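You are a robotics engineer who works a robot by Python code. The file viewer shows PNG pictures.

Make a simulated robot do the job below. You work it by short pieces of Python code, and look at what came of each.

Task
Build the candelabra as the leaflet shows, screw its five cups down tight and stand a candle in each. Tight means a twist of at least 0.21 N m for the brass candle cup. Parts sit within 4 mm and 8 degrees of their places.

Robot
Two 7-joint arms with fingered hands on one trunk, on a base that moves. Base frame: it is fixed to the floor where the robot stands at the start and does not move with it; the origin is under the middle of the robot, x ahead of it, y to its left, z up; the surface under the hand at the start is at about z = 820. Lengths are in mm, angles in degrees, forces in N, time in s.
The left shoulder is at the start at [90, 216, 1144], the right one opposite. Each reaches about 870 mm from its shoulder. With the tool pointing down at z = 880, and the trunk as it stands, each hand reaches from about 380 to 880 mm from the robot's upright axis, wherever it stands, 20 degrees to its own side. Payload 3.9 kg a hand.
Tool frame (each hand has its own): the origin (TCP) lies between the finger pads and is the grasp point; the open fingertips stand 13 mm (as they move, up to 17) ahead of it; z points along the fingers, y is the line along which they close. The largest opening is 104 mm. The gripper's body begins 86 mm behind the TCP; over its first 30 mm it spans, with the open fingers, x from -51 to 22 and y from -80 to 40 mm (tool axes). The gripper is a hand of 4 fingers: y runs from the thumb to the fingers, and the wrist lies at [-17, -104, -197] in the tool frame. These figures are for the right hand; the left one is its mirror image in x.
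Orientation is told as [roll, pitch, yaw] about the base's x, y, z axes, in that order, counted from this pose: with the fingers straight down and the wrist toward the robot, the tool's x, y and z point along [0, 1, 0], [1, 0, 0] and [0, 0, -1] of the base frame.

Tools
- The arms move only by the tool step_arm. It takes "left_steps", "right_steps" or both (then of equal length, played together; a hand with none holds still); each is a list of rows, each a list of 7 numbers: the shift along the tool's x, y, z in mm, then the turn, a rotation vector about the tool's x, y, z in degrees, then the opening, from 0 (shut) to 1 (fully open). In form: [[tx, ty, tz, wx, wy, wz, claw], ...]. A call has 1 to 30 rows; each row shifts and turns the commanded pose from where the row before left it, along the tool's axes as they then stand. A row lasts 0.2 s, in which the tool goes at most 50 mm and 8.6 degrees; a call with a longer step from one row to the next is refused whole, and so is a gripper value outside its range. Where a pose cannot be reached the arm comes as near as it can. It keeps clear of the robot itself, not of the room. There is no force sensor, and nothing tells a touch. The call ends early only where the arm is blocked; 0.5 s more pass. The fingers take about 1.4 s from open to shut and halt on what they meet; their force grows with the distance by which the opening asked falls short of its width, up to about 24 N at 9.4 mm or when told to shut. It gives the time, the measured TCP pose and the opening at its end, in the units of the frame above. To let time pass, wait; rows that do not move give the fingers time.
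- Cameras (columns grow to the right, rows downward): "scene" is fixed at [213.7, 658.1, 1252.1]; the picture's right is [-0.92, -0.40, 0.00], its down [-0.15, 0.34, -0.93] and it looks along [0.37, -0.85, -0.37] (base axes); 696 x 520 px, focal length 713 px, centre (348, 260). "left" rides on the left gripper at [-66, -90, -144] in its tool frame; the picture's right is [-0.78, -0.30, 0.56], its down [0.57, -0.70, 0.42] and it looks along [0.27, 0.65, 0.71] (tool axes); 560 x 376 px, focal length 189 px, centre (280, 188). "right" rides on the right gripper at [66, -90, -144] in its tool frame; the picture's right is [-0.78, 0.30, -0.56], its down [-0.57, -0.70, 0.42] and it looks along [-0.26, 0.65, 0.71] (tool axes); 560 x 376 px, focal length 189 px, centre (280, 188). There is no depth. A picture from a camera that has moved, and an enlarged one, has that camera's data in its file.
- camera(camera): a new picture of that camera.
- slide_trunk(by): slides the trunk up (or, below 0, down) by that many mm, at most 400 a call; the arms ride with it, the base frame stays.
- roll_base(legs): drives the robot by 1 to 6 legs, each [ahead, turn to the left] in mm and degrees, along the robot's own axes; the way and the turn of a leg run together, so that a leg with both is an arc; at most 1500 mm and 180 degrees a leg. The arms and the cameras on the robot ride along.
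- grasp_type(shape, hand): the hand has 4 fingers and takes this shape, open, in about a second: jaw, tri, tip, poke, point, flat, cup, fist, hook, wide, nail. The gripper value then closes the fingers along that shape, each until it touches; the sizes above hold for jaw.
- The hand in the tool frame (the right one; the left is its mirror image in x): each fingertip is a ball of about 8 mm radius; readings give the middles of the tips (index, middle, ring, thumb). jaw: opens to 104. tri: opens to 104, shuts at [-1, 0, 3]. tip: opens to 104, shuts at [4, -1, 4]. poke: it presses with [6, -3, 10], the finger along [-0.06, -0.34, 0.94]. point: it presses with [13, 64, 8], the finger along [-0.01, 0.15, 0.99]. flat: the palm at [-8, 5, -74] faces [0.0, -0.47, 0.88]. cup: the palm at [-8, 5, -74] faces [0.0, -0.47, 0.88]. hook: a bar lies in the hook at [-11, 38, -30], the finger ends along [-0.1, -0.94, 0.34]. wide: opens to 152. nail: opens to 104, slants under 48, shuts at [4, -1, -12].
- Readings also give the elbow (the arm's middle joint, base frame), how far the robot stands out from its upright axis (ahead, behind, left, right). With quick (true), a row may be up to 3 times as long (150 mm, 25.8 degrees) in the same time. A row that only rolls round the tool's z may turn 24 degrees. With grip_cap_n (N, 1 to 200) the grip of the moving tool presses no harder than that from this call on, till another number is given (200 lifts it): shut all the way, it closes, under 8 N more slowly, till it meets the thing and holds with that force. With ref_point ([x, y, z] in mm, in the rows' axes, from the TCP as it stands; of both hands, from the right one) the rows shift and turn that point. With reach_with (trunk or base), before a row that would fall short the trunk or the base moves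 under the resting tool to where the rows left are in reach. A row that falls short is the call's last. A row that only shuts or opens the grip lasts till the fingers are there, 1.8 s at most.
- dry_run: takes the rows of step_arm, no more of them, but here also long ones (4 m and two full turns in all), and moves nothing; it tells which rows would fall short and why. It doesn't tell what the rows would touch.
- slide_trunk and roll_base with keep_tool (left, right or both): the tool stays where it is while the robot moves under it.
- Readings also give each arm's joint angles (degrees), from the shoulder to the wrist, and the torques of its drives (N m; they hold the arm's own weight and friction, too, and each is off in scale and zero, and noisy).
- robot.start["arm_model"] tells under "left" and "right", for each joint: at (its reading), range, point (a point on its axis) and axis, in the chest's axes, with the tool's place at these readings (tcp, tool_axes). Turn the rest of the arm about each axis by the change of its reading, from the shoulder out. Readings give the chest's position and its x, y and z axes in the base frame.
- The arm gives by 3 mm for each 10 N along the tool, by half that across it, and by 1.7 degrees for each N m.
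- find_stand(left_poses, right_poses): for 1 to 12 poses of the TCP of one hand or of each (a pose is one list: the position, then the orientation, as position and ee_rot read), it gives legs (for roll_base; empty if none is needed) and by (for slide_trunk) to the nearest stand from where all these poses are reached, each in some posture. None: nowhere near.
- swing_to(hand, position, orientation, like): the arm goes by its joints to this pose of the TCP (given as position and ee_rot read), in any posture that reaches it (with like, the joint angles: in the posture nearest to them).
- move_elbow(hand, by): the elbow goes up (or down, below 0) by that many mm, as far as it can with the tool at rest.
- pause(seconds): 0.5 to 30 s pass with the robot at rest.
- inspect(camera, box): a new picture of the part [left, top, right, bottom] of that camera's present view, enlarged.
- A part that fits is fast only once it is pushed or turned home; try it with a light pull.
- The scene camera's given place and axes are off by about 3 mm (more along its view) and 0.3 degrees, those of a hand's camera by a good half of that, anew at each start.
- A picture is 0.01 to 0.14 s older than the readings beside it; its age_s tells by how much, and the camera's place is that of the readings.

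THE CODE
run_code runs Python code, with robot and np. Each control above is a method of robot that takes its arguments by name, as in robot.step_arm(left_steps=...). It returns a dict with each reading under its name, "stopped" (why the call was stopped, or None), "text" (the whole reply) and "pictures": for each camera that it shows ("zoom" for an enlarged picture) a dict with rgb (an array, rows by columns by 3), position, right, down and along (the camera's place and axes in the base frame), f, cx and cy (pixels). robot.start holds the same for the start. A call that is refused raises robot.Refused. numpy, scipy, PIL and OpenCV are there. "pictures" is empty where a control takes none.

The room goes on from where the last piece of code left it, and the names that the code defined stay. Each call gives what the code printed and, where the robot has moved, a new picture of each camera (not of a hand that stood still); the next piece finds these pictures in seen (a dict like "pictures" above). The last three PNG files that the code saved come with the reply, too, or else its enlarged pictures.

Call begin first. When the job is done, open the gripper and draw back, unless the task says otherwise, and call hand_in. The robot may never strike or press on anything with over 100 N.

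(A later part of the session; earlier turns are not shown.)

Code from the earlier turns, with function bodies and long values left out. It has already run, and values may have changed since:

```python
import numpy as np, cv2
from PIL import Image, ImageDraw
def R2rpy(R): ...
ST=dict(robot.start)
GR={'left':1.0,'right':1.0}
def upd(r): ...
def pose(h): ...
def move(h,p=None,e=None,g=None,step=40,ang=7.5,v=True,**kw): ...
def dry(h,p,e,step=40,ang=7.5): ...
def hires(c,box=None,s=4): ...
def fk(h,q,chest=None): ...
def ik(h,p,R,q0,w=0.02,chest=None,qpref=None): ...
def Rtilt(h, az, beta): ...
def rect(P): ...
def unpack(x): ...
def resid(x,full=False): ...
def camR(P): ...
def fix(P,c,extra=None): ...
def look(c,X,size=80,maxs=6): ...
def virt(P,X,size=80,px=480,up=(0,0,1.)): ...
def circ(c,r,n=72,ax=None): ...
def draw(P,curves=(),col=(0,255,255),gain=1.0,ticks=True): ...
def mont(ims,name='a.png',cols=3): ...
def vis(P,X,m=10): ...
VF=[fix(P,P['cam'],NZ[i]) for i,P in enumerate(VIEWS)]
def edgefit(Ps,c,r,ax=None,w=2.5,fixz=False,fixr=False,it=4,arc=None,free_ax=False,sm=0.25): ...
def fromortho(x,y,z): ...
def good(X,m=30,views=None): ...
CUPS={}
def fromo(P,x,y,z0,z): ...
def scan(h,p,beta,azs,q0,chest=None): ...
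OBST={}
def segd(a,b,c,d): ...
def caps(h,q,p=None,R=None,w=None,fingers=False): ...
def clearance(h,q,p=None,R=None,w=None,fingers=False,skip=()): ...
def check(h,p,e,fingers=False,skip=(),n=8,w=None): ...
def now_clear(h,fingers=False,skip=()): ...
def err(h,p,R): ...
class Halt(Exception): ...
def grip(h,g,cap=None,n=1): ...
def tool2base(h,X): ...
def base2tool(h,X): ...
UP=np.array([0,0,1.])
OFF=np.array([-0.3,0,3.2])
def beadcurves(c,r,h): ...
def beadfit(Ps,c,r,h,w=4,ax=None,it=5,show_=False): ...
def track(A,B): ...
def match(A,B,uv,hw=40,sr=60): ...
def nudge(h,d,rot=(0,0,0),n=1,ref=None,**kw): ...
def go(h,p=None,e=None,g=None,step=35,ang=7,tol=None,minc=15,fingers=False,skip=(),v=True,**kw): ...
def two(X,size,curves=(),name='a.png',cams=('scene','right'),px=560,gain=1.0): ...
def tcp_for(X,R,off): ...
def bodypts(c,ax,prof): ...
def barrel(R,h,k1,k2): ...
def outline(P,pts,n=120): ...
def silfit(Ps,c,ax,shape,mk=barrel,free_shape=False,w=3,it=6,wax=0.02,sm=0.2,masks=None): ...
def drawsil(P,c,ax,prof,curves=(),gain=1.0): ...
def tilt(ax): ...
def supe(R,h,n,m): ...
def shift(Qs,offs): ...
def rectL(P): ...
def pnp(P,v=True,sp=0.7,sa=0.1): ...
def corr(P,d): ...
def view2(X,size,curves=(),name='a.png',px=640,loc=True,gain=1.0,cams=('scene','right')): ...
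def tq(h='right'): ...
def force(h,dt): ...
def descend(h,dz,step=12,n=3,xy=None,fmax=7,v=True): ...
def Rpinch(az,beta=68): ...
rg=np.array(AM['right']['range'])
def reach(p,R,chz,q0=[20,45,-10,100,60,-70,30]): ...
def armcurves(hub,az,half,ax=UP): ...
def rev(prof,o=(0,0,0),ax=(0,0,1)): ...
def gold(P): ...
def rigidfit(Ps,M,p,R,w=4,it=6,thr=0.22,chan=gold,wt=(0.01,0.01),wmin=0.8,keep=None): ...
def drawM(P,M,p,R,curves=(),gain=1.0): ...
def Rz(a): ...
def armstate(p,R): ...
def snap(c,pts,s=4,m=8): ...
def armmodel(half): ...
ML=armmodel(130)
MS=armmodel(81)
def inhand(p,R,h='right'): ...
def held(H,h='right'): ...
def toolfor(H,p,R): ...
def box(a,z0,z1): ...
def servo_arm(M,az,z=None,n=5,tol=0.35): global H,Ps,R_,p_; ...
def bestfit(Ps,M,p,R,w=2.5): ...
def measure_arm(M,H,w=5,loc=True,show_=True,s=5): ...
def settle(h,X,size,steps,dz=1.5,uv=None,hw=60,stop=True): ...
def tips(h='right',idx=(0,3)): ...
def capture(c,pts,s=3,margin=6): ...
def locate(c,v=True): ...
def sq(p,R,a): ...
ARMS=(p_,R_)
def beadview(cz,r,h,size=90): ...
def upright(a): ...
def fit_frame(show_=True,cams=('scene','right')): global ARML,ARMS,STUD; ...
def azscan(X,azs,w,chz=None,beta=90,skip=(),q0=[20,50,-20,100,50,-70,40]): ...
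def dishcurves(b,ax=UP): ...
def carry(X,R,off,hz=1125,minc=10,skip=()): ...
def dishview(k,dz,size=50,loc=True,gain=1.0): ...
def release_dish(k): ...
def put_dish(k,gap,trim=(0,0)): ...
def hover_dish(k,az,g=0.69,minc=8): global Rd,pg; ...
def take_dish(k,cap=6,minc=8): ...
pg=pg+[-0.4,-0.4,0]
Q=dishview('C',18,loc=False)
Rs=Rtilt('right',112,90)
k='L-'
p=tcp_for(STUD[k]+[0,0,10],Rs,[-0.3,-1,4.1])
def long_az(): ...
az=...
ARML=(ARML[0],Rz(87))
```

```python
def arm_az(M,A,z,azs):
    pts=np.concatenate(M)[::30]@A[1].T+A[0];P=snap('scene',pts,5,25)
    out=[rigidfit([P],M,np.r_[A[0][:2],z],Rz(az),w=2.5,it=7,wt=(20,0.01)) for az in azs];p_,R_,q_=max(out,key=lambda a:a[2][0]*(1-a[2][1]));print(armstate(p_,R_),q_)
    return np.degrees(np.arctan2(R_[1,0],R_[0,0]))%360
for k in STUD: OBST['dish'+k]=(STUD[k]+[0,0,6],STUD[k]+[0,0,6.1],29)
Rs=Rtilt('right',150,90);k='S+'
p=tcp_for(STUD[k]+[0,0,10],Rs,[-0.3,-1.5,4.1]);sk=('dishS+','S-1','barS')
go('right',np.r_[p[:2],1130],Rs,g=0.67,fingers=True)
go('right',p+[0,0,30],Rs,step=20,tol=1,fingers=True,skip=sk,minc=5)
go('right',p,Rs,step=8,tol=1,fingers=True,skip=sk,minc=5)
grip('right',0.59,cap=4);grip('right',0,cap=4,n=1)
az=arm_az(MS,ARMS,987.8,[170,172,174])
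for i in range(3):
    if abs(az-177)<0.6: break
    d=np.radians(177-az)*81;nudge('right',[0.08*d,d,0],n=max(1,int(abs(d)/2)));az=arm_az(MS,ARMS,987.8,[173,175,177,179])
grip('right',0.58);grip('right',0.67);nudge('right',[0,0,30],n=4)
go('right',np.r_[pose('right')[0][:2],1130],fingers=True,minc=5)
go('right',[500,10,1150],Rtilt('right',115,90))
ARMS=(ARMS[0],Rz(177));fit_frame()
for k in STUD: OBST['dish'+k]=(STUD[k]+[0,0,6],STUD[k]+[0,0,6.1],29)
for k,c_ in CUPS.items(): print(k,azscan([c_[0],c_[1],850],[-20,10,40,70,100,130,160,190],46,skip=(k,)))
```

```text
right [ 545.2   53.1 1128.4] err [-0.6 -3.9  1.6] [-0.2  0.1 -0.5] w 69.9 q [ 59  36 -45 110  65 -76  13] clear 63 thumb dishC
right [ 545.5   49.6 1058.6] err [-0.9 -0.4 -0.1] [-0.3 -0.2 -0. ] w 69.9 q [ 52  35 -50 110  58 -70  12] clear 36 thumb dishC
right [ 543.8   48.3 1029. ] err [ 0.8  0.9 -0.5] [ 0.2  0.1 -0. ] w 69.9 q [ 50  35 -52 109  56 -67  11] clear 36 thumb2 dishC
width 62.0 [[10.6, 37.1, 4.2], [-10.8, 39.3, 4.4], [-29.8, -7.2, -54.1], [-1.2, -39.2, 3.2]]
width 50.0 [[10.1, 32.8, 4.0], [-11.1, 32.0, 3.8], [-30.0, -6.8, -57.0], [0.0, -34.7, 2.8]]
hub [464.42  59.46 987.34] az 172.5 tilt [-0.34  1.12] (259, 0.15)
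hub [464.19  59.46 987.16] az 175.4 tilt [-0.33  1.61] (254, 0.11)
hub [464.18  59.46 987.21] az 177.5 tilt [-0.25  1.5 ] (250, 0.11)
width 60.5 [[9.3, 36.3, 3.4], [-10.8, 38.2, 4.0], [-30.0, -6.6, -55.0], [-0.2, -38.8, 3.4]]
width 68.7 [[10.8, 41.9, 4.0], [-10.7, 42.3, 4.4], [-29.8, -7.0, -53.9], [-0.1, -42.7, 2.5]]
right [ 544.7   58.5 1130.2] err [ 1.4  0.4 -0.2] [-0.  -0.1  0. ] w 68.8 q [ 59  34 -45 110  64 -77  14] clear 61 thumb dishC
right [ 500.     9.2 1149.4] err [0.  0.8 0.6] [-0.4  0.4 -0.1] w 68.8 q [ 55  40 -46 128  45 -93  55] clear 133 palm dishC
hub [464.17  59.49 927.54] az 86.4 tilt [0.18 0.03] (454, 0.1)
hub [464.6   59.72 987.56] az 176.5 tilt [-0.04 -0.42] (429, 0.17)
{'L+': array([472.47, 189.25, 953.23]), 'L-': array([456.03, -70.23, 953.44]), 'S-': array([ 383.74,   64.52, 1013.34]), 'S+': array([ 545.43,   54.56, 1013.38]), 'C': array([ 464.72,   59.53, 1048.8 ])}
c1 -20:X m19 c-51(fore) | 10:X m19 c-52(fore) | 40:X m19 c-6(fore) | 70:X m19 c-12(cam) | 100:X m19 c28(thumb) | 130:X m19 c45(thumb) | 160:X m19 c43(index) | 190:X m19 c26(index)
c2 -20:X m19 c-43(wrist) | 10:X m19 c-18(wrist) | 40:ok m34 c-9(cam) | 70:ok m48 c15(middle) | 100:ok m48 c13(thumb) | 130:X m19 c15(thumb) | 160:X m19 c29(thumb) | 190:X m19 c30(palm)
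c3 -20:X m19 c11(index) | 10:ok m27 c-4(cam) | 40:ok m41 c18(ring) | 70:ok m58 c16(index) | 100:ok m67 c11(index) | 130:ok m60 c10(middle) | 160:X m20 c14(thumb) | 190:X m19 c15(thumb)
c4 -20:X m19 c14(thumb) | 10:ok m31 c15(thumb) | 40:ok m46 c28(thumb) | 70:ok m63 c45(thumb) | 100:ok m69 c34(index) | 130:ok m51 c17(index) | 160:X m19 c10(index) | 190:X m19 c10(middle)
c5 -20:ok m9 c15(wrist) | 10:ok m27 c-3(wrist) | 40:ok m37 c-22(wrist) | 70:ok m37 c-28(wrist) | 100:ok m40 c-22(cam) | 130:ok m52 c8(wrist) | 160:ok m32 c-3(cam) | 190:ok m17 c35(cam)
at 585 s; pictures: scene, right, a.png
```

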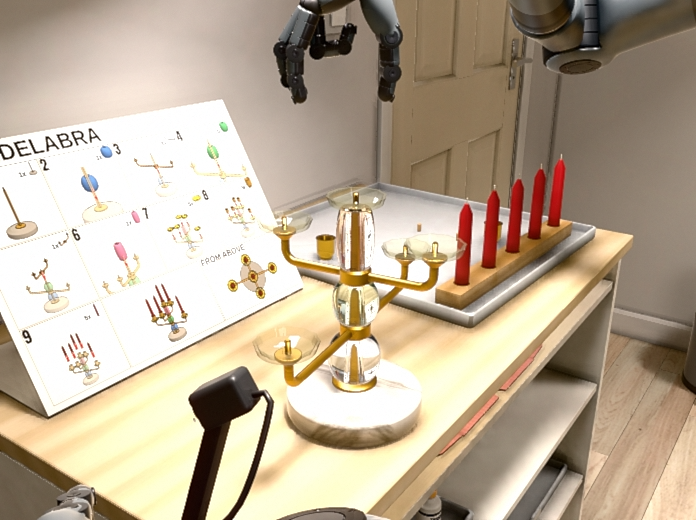

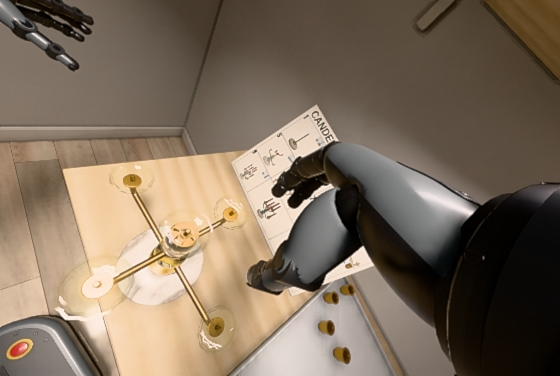

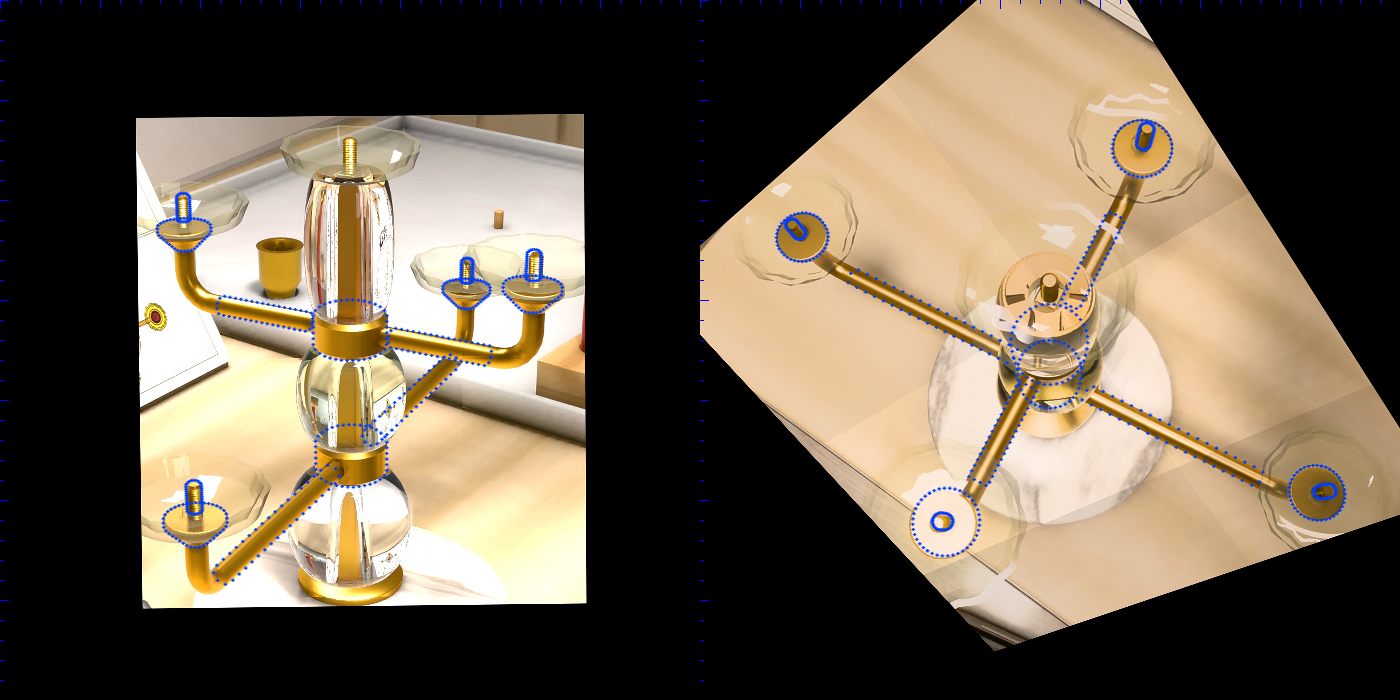

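```python
def azrange(X,chz,dx=0,m=6):
    ch=np.array([dx,0,chz]);ok=[]
    for rng in [range(140,300,10),range(130,-40,-10)]:
        q=np.array([45,40,-45,115,60,-75,25.])
        for az in rng:
            R=Rtilt('right',az,90);q,e=ik('right',tcp_for(X,R,OFF),R,q,w=0.03,chest=ch,qpref=np.array([40,40,-40,90,50,-60,20]))
            if e>1 or np.min(np.minimum(q-rg[:,0],rg[:,1]-q))<m: break
            ok.append(az)
    return (min(ok),max(ok)) if ok else None
for chz,dx in [(1287,0),(1380,0),(1470,0),(1380,-80)]:
    print(chz,dx,{k:azrange(STUD[k]+[0,0,28],chz,dx) for k in STUD})
MC=[rev([(0,9.3),(0.6,9.9),(5,9.9)]),rev([(6,10.5),(11,14.8),(33.5,14.8)]),rev([(35.6,16.3),(36.4,16.3)])]
p_,R_,q_=rigidfit([VF[8],VF[9],VF[10],VF[12]],MC,CUPS['c3']-[0,0,36.4],np.eye(3),w=1.5,it=5);print(p_,tilt(R_[:,2]),q_)
P=virt(look('scene',CUPS['c3']-[0,0,18],60),CUPS['c3']-[0,0,18],55,600);Image.fromarray(drawM(P,MC,p_,R_)).save('b.png')
def hover_cup(k,az,g=0.45,minc=6):
    global Rd,pg
    X=np.r_[CUPS[k][:2],827+23.5];Rd=Rtilt('right',az,90);pg=tcp_for(X,Rd,[-0.6,-1.0,3.8])
    go('right',np.r_[pg[:2],max(1090,pose('right')[0][2])],Rd,g=g,fingers=True,minc=minc)
    go('right',pg+[0,0,70],Rd,step=25,tol=1.2,fingers=True,minc=minc,v=False,skip=(k,))
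    go('right',pg+[0,0,35],Rd,step=12,tol=0.9,fingers=True,minc=minc,skip=(k,))
    return two(CUPS[k]-[0,0,10],100,[circ(CUPS[k],16.3)]+[circ(t*[1,1,0]+[0,0,863.4],8) for t in tips('right',(0,1,3))],'a.png',px=500)
go('right',[580,-250,1140],Rtilt('right',90,90))
Q=hover_cup('c4',75)
```

```text
1287 0 {'L+': (70, 250), 'L-': (70, 240), 'S-': (110, 250), 'S+': (80, 230), 'C': (100, 230)}
1380 0 {'L+': (60, 230), 'L-': (50, 260), 'S-': (90, 260), 'S+': (60, 250), 'C': (80, 250)}
1470 0 {'L+': (70, 210), 'L-': (30, 290), 'S-': (60, 280), 'S+': (0, 230), 'C': (60, 270)}
1380 -80 {'L+': (70, 200), 'L-': (40, 250), 'S-': (70, 250), 'S+': (10, 200), 'C': (70, 240)}
[ 673.58 -316.36  826.48] [0.59 0.7 ] (315, 0.24)
right [ 581.9 -249.4 1142.5] err [-1.9 -0.6 -2.5] [ 0.3 -0.3 -0. ] w 68.8 q [ 34  64 -23 122  51 -86  48] clear 201 palm leaf11
right [ 665.1 -391.3 1140.1] err [0.5 2.2 2.4] [ 0.1 -0.2 -0.2] w 45.8 q [ 40  63 -23  95  49 -80  41] clear 176 index leaf11
right [ 665.4 -388.5  888.8] err [ 0.2 -0.6  0.5] [ 0.1 -0.  -0.1] w 46.4 q [ 27  50 -35  80  31 -53  46] clear 53 thumb c3
at 593 s; pictures: scene, right, b.png, a.png
```

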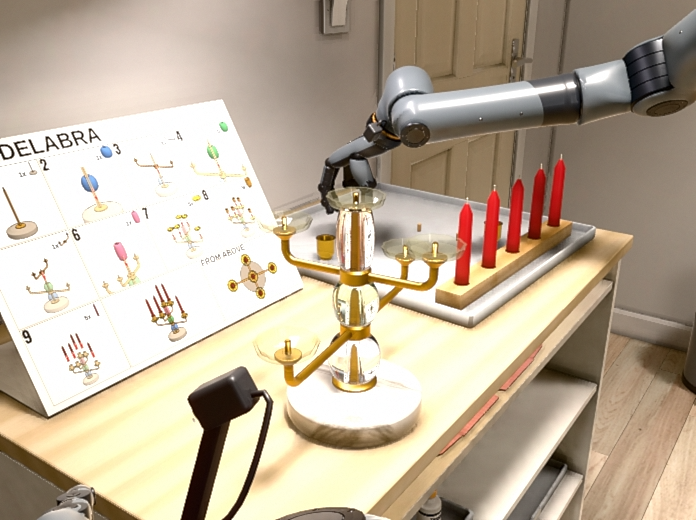

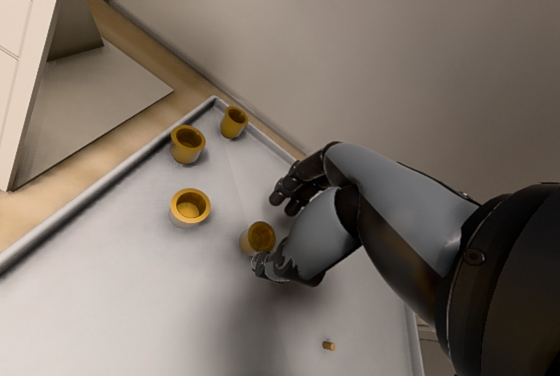

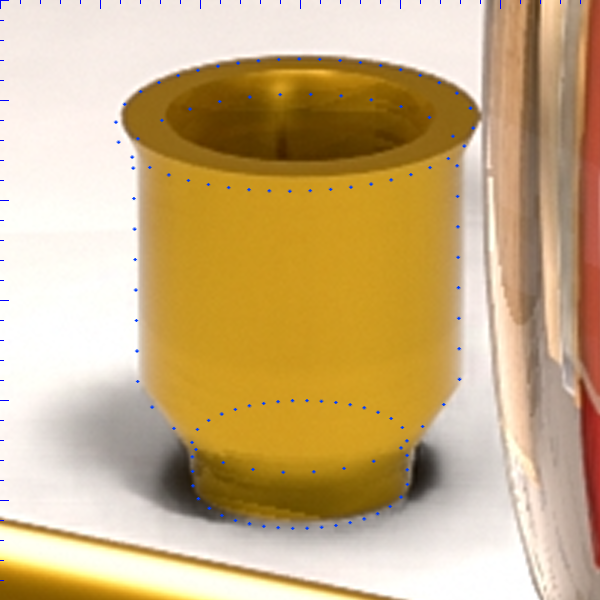

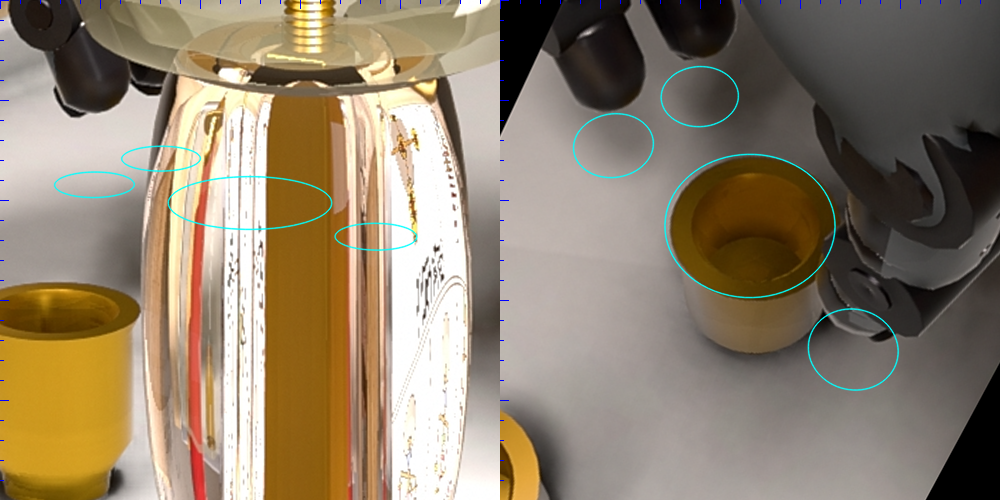

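```python
def take_cup(k,cap=12,minc=4):
    go('right',pg,Rd,step=9,tol=0.8,fingers=True,minc=minc,skip=(k,),v=False)
    grip('right',0.33,cap=5);grip('right',0,cap=5);grip('right',0,cap=cap,n=2)
    nudge('right',[0,0,45],n=7);print(ST['right_grip_width'],ST['right_fingertips'])
    b=tool2base('right',[-0.6,-2,3.8+23.5]);OBST.pop(k,None)
    Image.fromarray(draw(virt(look('right',b+[0,0,18],90),b+[0,0,18],80,450),[circ(b+[0,0,36.4],16.3)])).save('c.png')
take_cup('c4')
go('right',np.r_[pose('right')[0][:2],1130],fingers=True,minc=5)
qL=np.array(ST['left_joint angles'],float)
for dq in [[0,0,0,-25,0,0,60],[0,0,0,-35,0,0,60]]:
    p,R,pts,_=fk('left',qL+dq);print(p,R2rpy(R),pts[5],p+R@[-66,-90,-144],dry('left',p,R).split('\n')[0])
```

```text
width 32.0 [[8.7, 23.7, 4.6], [-11.0, 23.7, 4.3], [-30.4, -7.9, -55.3], [0.8, -24.2, 2.1]]
width 24.3 [[7.7, 19.0, 3.6], [-11.7, 19.6, 4.6], [-29.8, -6.4, -58.6], [-0.4, -20.9, 1.8]]
width 22.0 [[8.4, 17.5, 4.1], [-10.7, 18.4, 3.8], [-29.6, -5.2, -63.8], [-1.2, -21.5, 2.5]]
21.7 [[8.4, 17.5, 4.1], [-10.7, 18.4, 3.8], [-29.6, -5.2, -63.8], [-1.2, -21.5, 2.5]]
right [ 666.4 -387.7 1128. ] err [ 0.1 -2.8  2. ] [0. 0. 0.] w 21.6 q [ 39  63 -24  96  48 -79  42] clear 174 index leaf11
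[454.3  517.68 772.16] [-79.45  66.06  91.95] [259.02 486.37 875.51] [323.31 560.12 891.45] every row is in reach
[406.04 508.65 693.01] [-55.46  69.71 116.81] [228.16 480.62 824.8 ] [290.11 558.01 824.59] every row is in reach
at 603 s; pictures: scene, right, c.png
```

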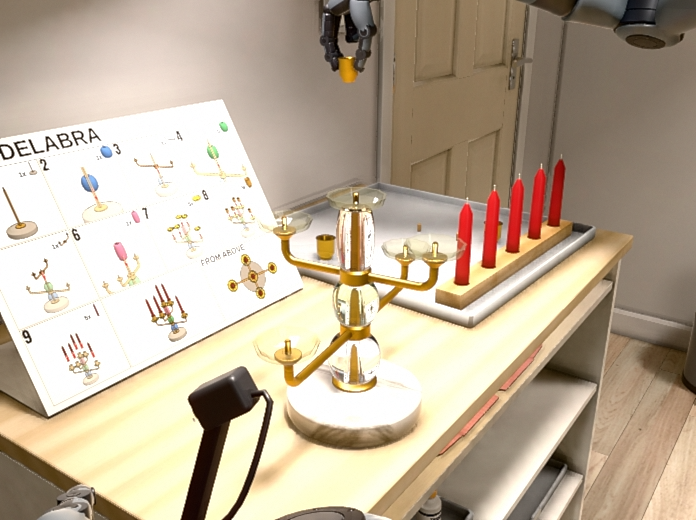

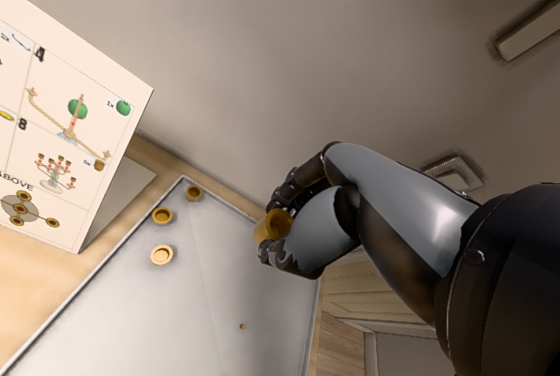

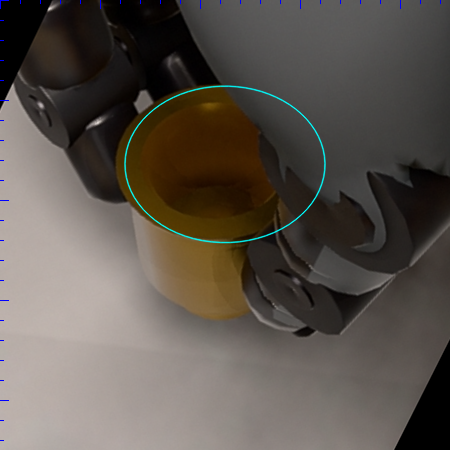

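```python
p,R,pts,_=fk('left',qL+[0,0,0,-25,0,0,60])
move('left',p,R,step=30)
upd(robot.slide_trunk(by=100));print(ST['chest position'])
HC=np.array([-0.2,-2.2,27.3])
go('right',[540,-120,1160],Rtilt('right',115,90),step=30)
R=Rtilt('right',115,40);go('right',tcp_for([520,-60,1160],R,HC),R,step=30,ang=5)
b=tool2base('right',HC);Image.fromarray(draw(virt(look('scene',b,60),b,50,600),[b],gain=1.3)).save('a.png')
```

```text
left [454.7 517.9 772.1] [-79.2  66.2  92.1] w 103.7 q [ -17.2   14.7   25.1   68.2  -94.5   25.3 -107.9] elb [   1.   303.8 1014. ] t 605.6
[1.0, -0.4, 1385.5]
right [ 541.2 -121.4 1160.4] err [-1.2  1.4 -0.4] [ 0.1 -0.2  0.1] w 21.6 q [ 33  55 -37 127  45 -76  38] clear 221 palm dishC
right [ 530.2  -76.8 1179.9] err [ 0.6 -1.1 -2.2] [-0.1  0.  -0.1] w 21.8 q [ 21  45 -17 115  86 -62  29] clear 219 palm dishS+
at 613 s; pictures: scene, right, left, a.png
```

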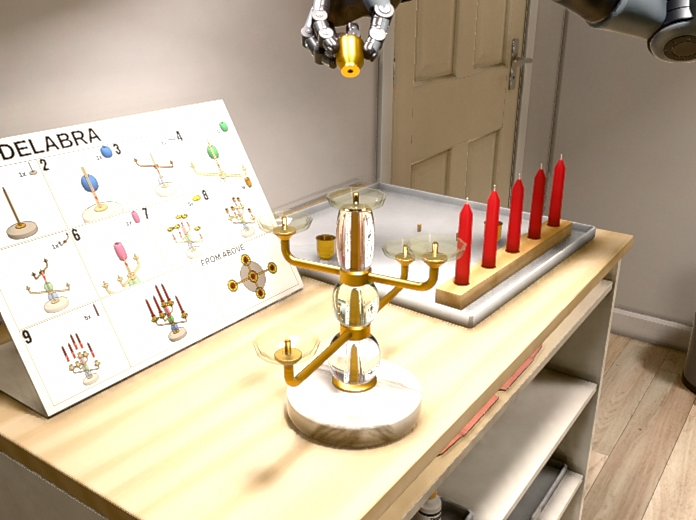

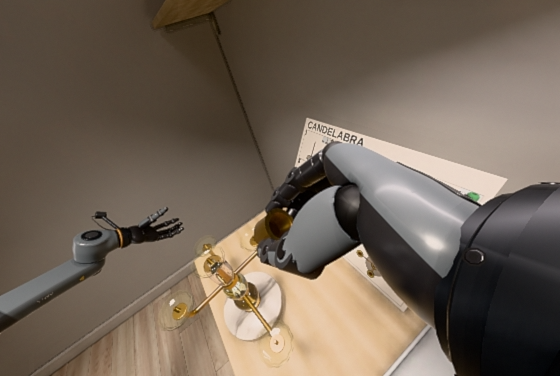

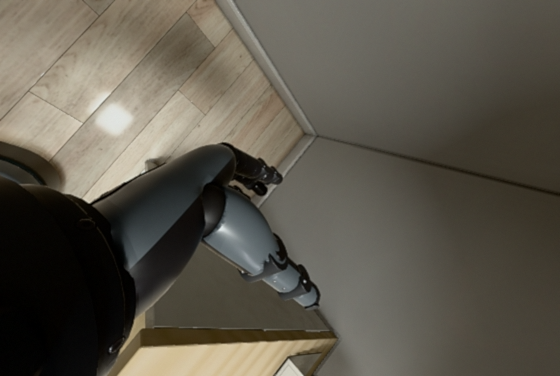

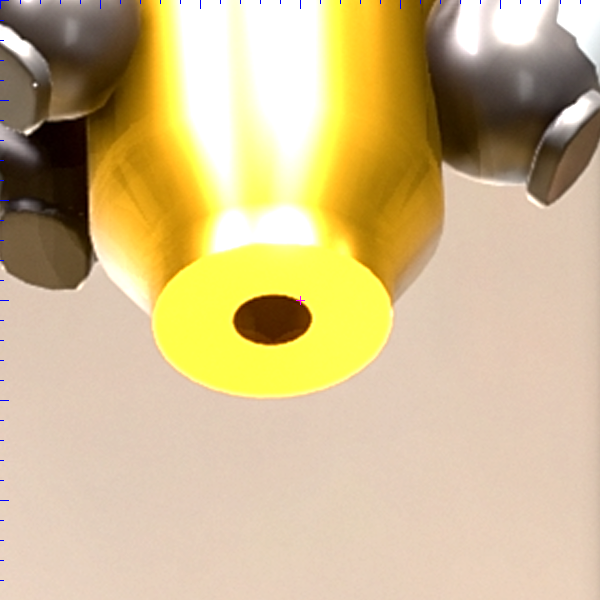

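```python
MC=[rev([(0.2,9.9),(4.5,9.9)]),rev([(5.5,10.3),(11,14.75),(33,14.75)]),rev([(36.0,16.3),(36.4,16.35)])]
TIP={k:STUD[k]+[0,0,14.6] for k in STUD}
def measure_cup(H,k,w=2.5,loc=True,show_=True,name='a.png'):
    p_,R_=held(H);X=p_+[0,0,12]
    Ps=[look('scene',X,70),look('right',X,75)]
    if loc: Ps[1]=corr(Ps[1],locate('right',False))
    out=[rigidfit(Ps,MC,p_,R_,w=ww,it=8,thr=0.18) for ww in(w,2*w)];p_,R_,q_=max(out,key=lambda a:a[2][0]*(1-a[2][1]))
    print('cup',p_,'tilt',tilt(R_[:,2]),q_,'off',p_-TIP[k])
    if show_: mont([drawM(virt(P,X,70,560),MC,p_,R_,[TIP[k],circ(p_+36.4*R_[:,2],12,ax=R_[:,2])],gain=1.2) for P in Ps],name)
    return p_,R_,Ps
Rs=Rtilt('right',165,90)
go('right',tcp_for([500,0,1110],Rs,HC),Rs,step=30,ang=6)
go('right',tcp_for(TIP['C']+[0,0,20],Rs,HC),Rs,step=20)
go('right',tcp_for(TIP['C']+[0,0,7],Rs,HC),Rs,step=6,minc=None)
H=inhand(tool2base('right',HC),np.eye(3))
p_,R_,Ps=measure_cup(H,'C')
```

```text
right [ 500.3    0.  1135.1] err [0.1 2.2 2.2] [0.2 0.4 0.1] w 21.7 q [ 42  42 -43 118  68 -72  -8] clear 117 palm dishC
right [ 463.8   62.8 1110.4] err [ 1.3 -1.1  0.3] [-0.2  0.1  0.2] w 21.7 q [ 42  34 -51 119  57 -70   1] clear 79 palm dishC
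right [ 467.4   62.4 1098.8] err [-2.3 -0.7 -1.1] [ 0.1 -0.5 -0.2] w 21.7 q [ 42  34 -52 117  58 -69  -1] clear 68 palm dishC
cup [ 467.74   61.12 1071.78] tilt [-1.43  1.21] (109, 0.15) off [3.02 1.59 8.38]
at 618 s; pictures: scene, right, a.png
```

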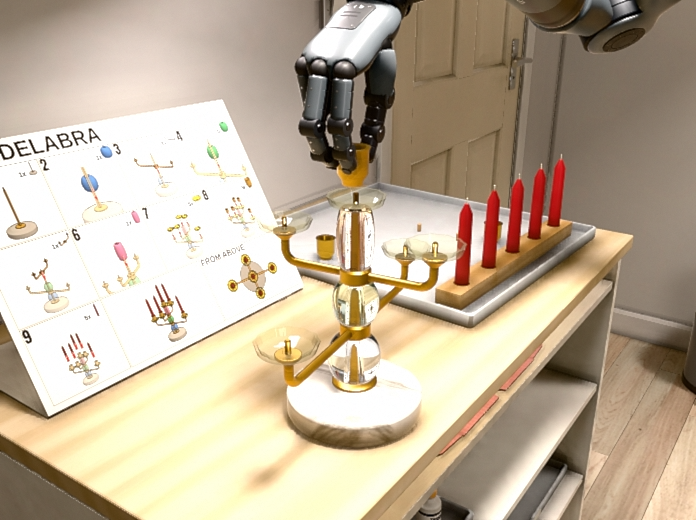

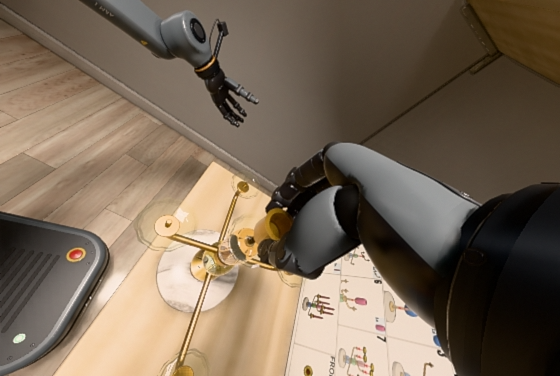

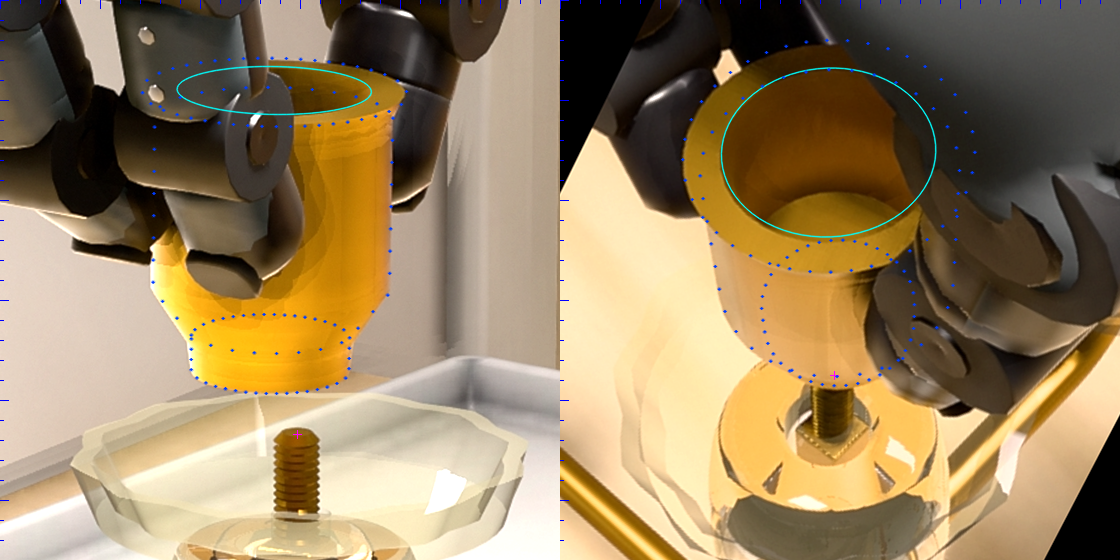

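```python
def servo_cup(k,dz=2,n=5,tol=0.4,loc=True):
    global H,p_,R_,Ps
    for i in range(n):
        H=inhand(p_,R_);d=TIP[k]+[0,0,dz]-p_;rot=upright(R_[:,2])
        if np.abs(d[:2]).max()<tol and abs(d[2])<1 and np.abs(rot).max()<0.8: return True
        nudge('right',d*0.8,np.where(np.abs(rot)>0.3,rot*0.8,0),ref=p_)
        p_,R_,Ps=measure_cup(H,k,loc=loc)
    return False
servo_cup('C')
```

```text
cup [ 464.38   59.79 1066.6 ] tilt [-0.27  0.59] (106, 0.15) off [-0.34  0.26  3.2 ]
cup [ 464.54   60.8  1065.97] tilt [ 0.88 -0.99] (109, 0.15) off [-0.18  1.27  2.57]
cup [ 465.03   59.46 1065.04] tilt [-0.72  0.58] (101, 0.15) off [ 0.31 -0.07  1.64]
at 620 s; pictures: scene, right, a.png
```

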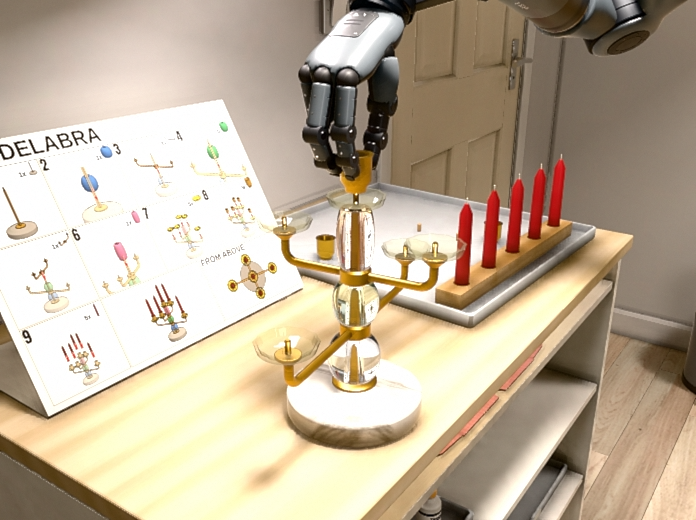

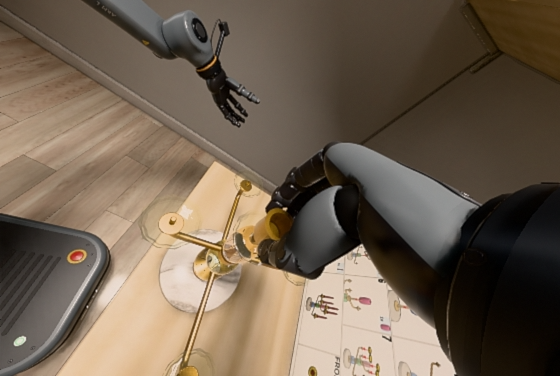

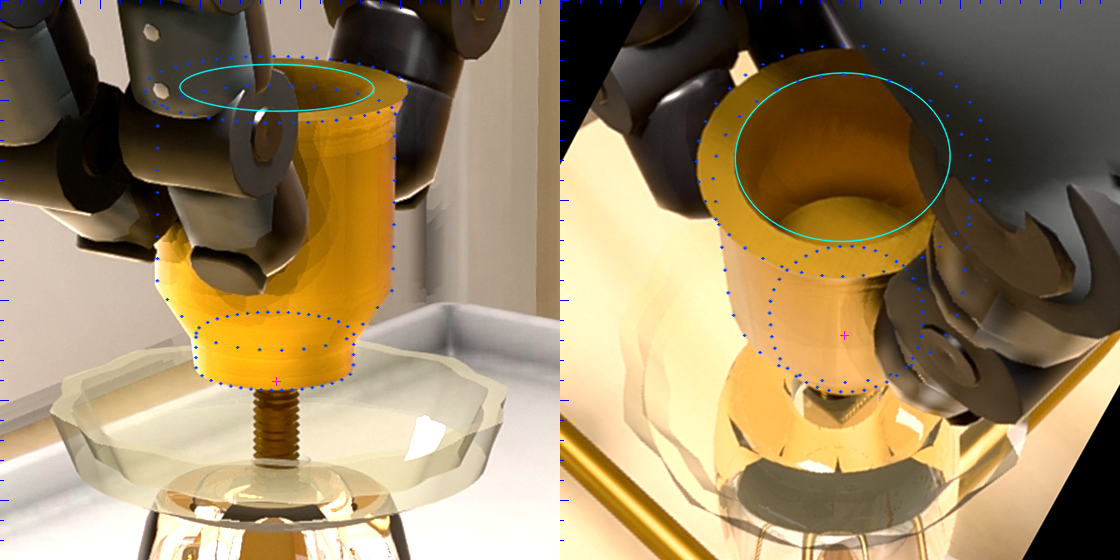

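```python
H=inhand(p_,R_)
ov=settle('right',p_+[0,0,18],60,12,dz=1.0,uv=(340,260),hw=70)
p_,R_,Ps=measure_cup(H,'C')
```

```text
cmd 1.0 sunk 0.28 side -0.21 q 0.98 [464.4, 59.7, 1090.9] [-2.5 -1.3  0.9]
cmd 2.0 sunk 2.26 side -0.59 q 0.92 [463.9, 60.5, 1089.1] [-0.7  0.1  0.3]
cmd 3.0 sunk 2.24 side -0.51 q 0.92 [463.8, 60.5, 1089.2] [-0.5  1.6 -0.3]
cmd 4.0 sunk 3.57 side -0.63 q 0.90 [463.6, 60.3, 1088.3] [-0.8 -0.6  1.6]
cmd 5.0 sunk 4.96 side 0.01 q 0.91 [463.3, 60.7, 1087.5] [-0.8  1.2  0.8]
cmd 6.0 sunk 5.35 side -0.12 q 0.91 [463.6, 60.6, 1087.0] [-1.6 -1.6  1.5]
cmd 7.0 sunk 7.06 side 0.56 q 0.88 [463.4, 61.2, 1084.6] [-0.7  0.6  0.9]
cmd 8.0 sunk 7.89 side 0.07 q 0.88 [463.5, 59.9, 1083.7] [ 1.   5.  -0.7]
cmd 9.0 sunk 7.81 side 0.11 q 0.88 [463.5, 60.1, 1083.5] [-2.7 -2.4  1.5]
cmd 10.0 sunk 8.09 side 0.12 q 0.88 [463.6, 60.1, 1083.3] [-1.6 -1.4  4.2]
cup [ 464.85   59.36 1056.78] tilt [-0.44  0.52] (106, 0.2) off [ 0.13 -0.17 -6.62]
at 624 s; pictures: scene, right, a.png
```

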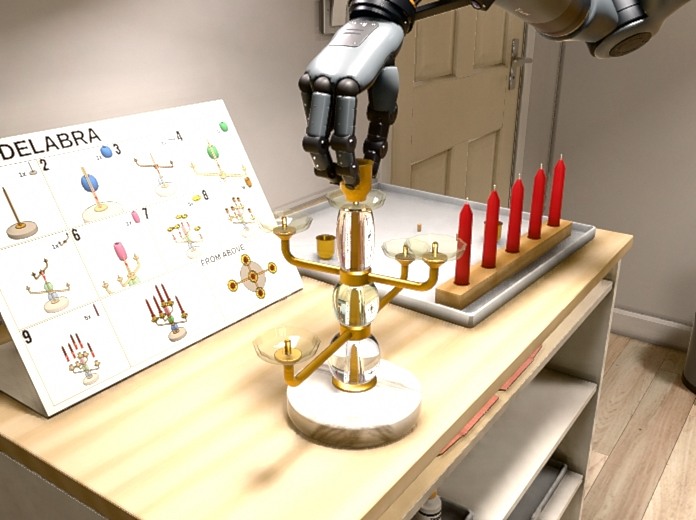

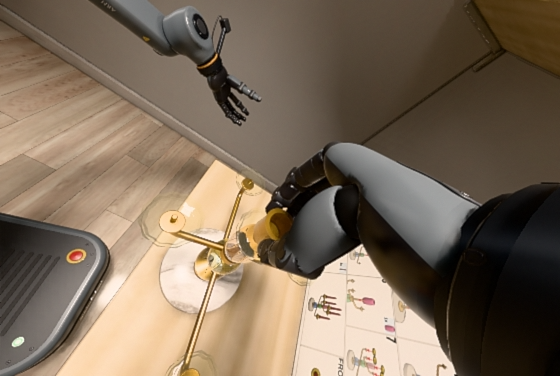

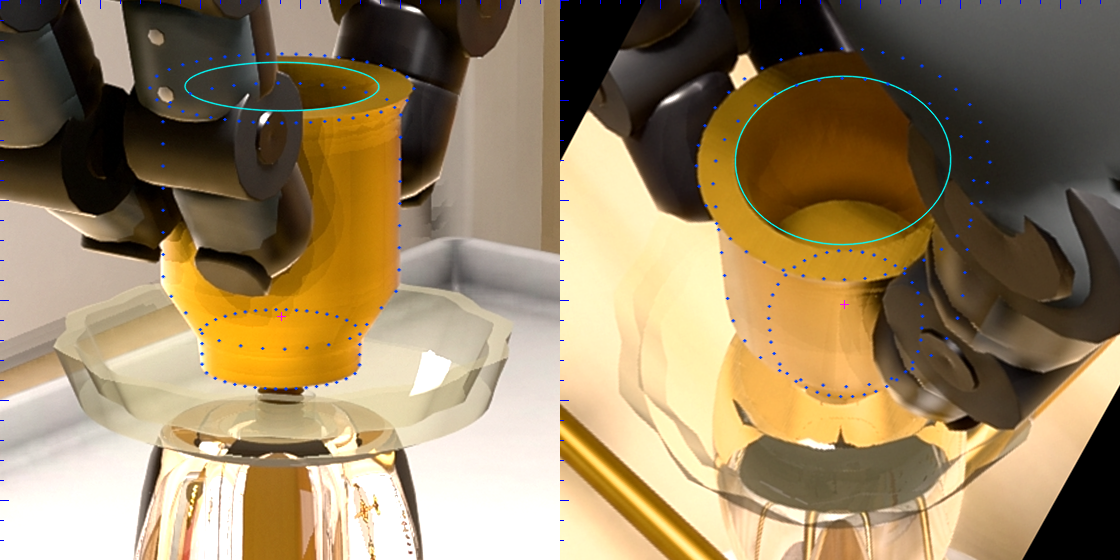

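```python
def twist(h,deg,ax_t,pt_t,dz=0,per=8.0,**kw):
    "turn about the line through pt_t along ax_t (tool frame); deg>0 is anticlockwise from above"
    n=int(np.ceil(abs(deg)/per));ax_t=np.array(ax_t,float)
    row=[float(a) for a in np.r_[ax_t*dz/n,ax_t*deg/n,GR[h]]]
    rows=[row]*n
    t=robot.dry_run(**{h+'_steps':rows},ref_point=[float(a) for a in pt_t])['text']
    if not t.startswith('every'): raise Halt(t)
    return upd(robot.step_arm(**{h+'_steps':rows},ref_point=[float(a) for a in pt_t],**kw))
def az_now(h='right'):
    R=pose(h)[1];return np.degrees(np.arctan2(R[1,0],R[0,0]))%360
def cup_z(k,z0):
    "height of the cup's foot and its sideways offset from the scene camera alone"
    X=np.r_[TIP[k][:2],z0];P=look('scene',X+[0,0,12],70);P=virt(P,X+[0,0,12],70,560)
    r=P['right'];p,R,q=rigidfit([P],MC,X,np.eye(3),w=2,it=6,thr=0.18,wt=(0.5,3))
    d=p-X;dv=d@P['down']/P['down'][2]
    return z0+dv,d@r,q,drawM(P,MC,p,R)
AXT=pose('right')[1].T@UP;PTT=H[0]+AXT*20
print(AXT,PTT,cup_z('C',1056.8)[:3])
ims=[]
for i in range(3):
    twist('right',-25,AXT,PTT,dz=-0.07)
    z,s_,q_,im=cup_z('C',1056.6);ims.append(im);print(az_now(),ST['right_position'],z,s_,q_,tq(),ST['right_fingertips'])
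mont(ims)
```

```text
[ 0.02  0.01 -1.  ] [-1.09  0.29  6.95] (np.float64(1056.8430796807152), np.float64(-0.00995075308306992), (74, 0.15))
140.41047284742513 [463.4, 60.2, 1084.1] 1056.5877128438683 0.011582474341996546 (88, 0.11) [ 9.67 -0.43  7.67  4.9  -0.7   0.28  0.1 ] [[8.4, 17.5, 4.1], [-10.3, 17.5, 3.8], [-29.6, -5.2, -63.8], [-0.6, -21.1, 2.7]]
115.10872742162377 [463.5, 60.6, 1084.1] 1056.6082695206699 -0.02020429623751264 (91, 0.09) [ 8.97 -2.46  6.94  5.29 -0.7   0.23  0.11] [[8.4, 17.5, 4.1], [-10.3, 17.5, 3.8], [-29.6, -5.2, -63.8], [-0.6, -21.1, 2.7]]
90.20942538083885 [463.8, 60.6, 1083.9] 1056.554743315388 0.03977900942463483 (82, 0.08) [ 8.23 -4.03  6.24  5.2  -0.61  0.09  0.11] [[8.4, 17.5, 4.1], [-10.3, 17.5, 3.8], [-29.6, -5.2, -63.8], [-0.5, -20.5, 2.9]]
at 627 s; pictures: scene, right, a.png
```

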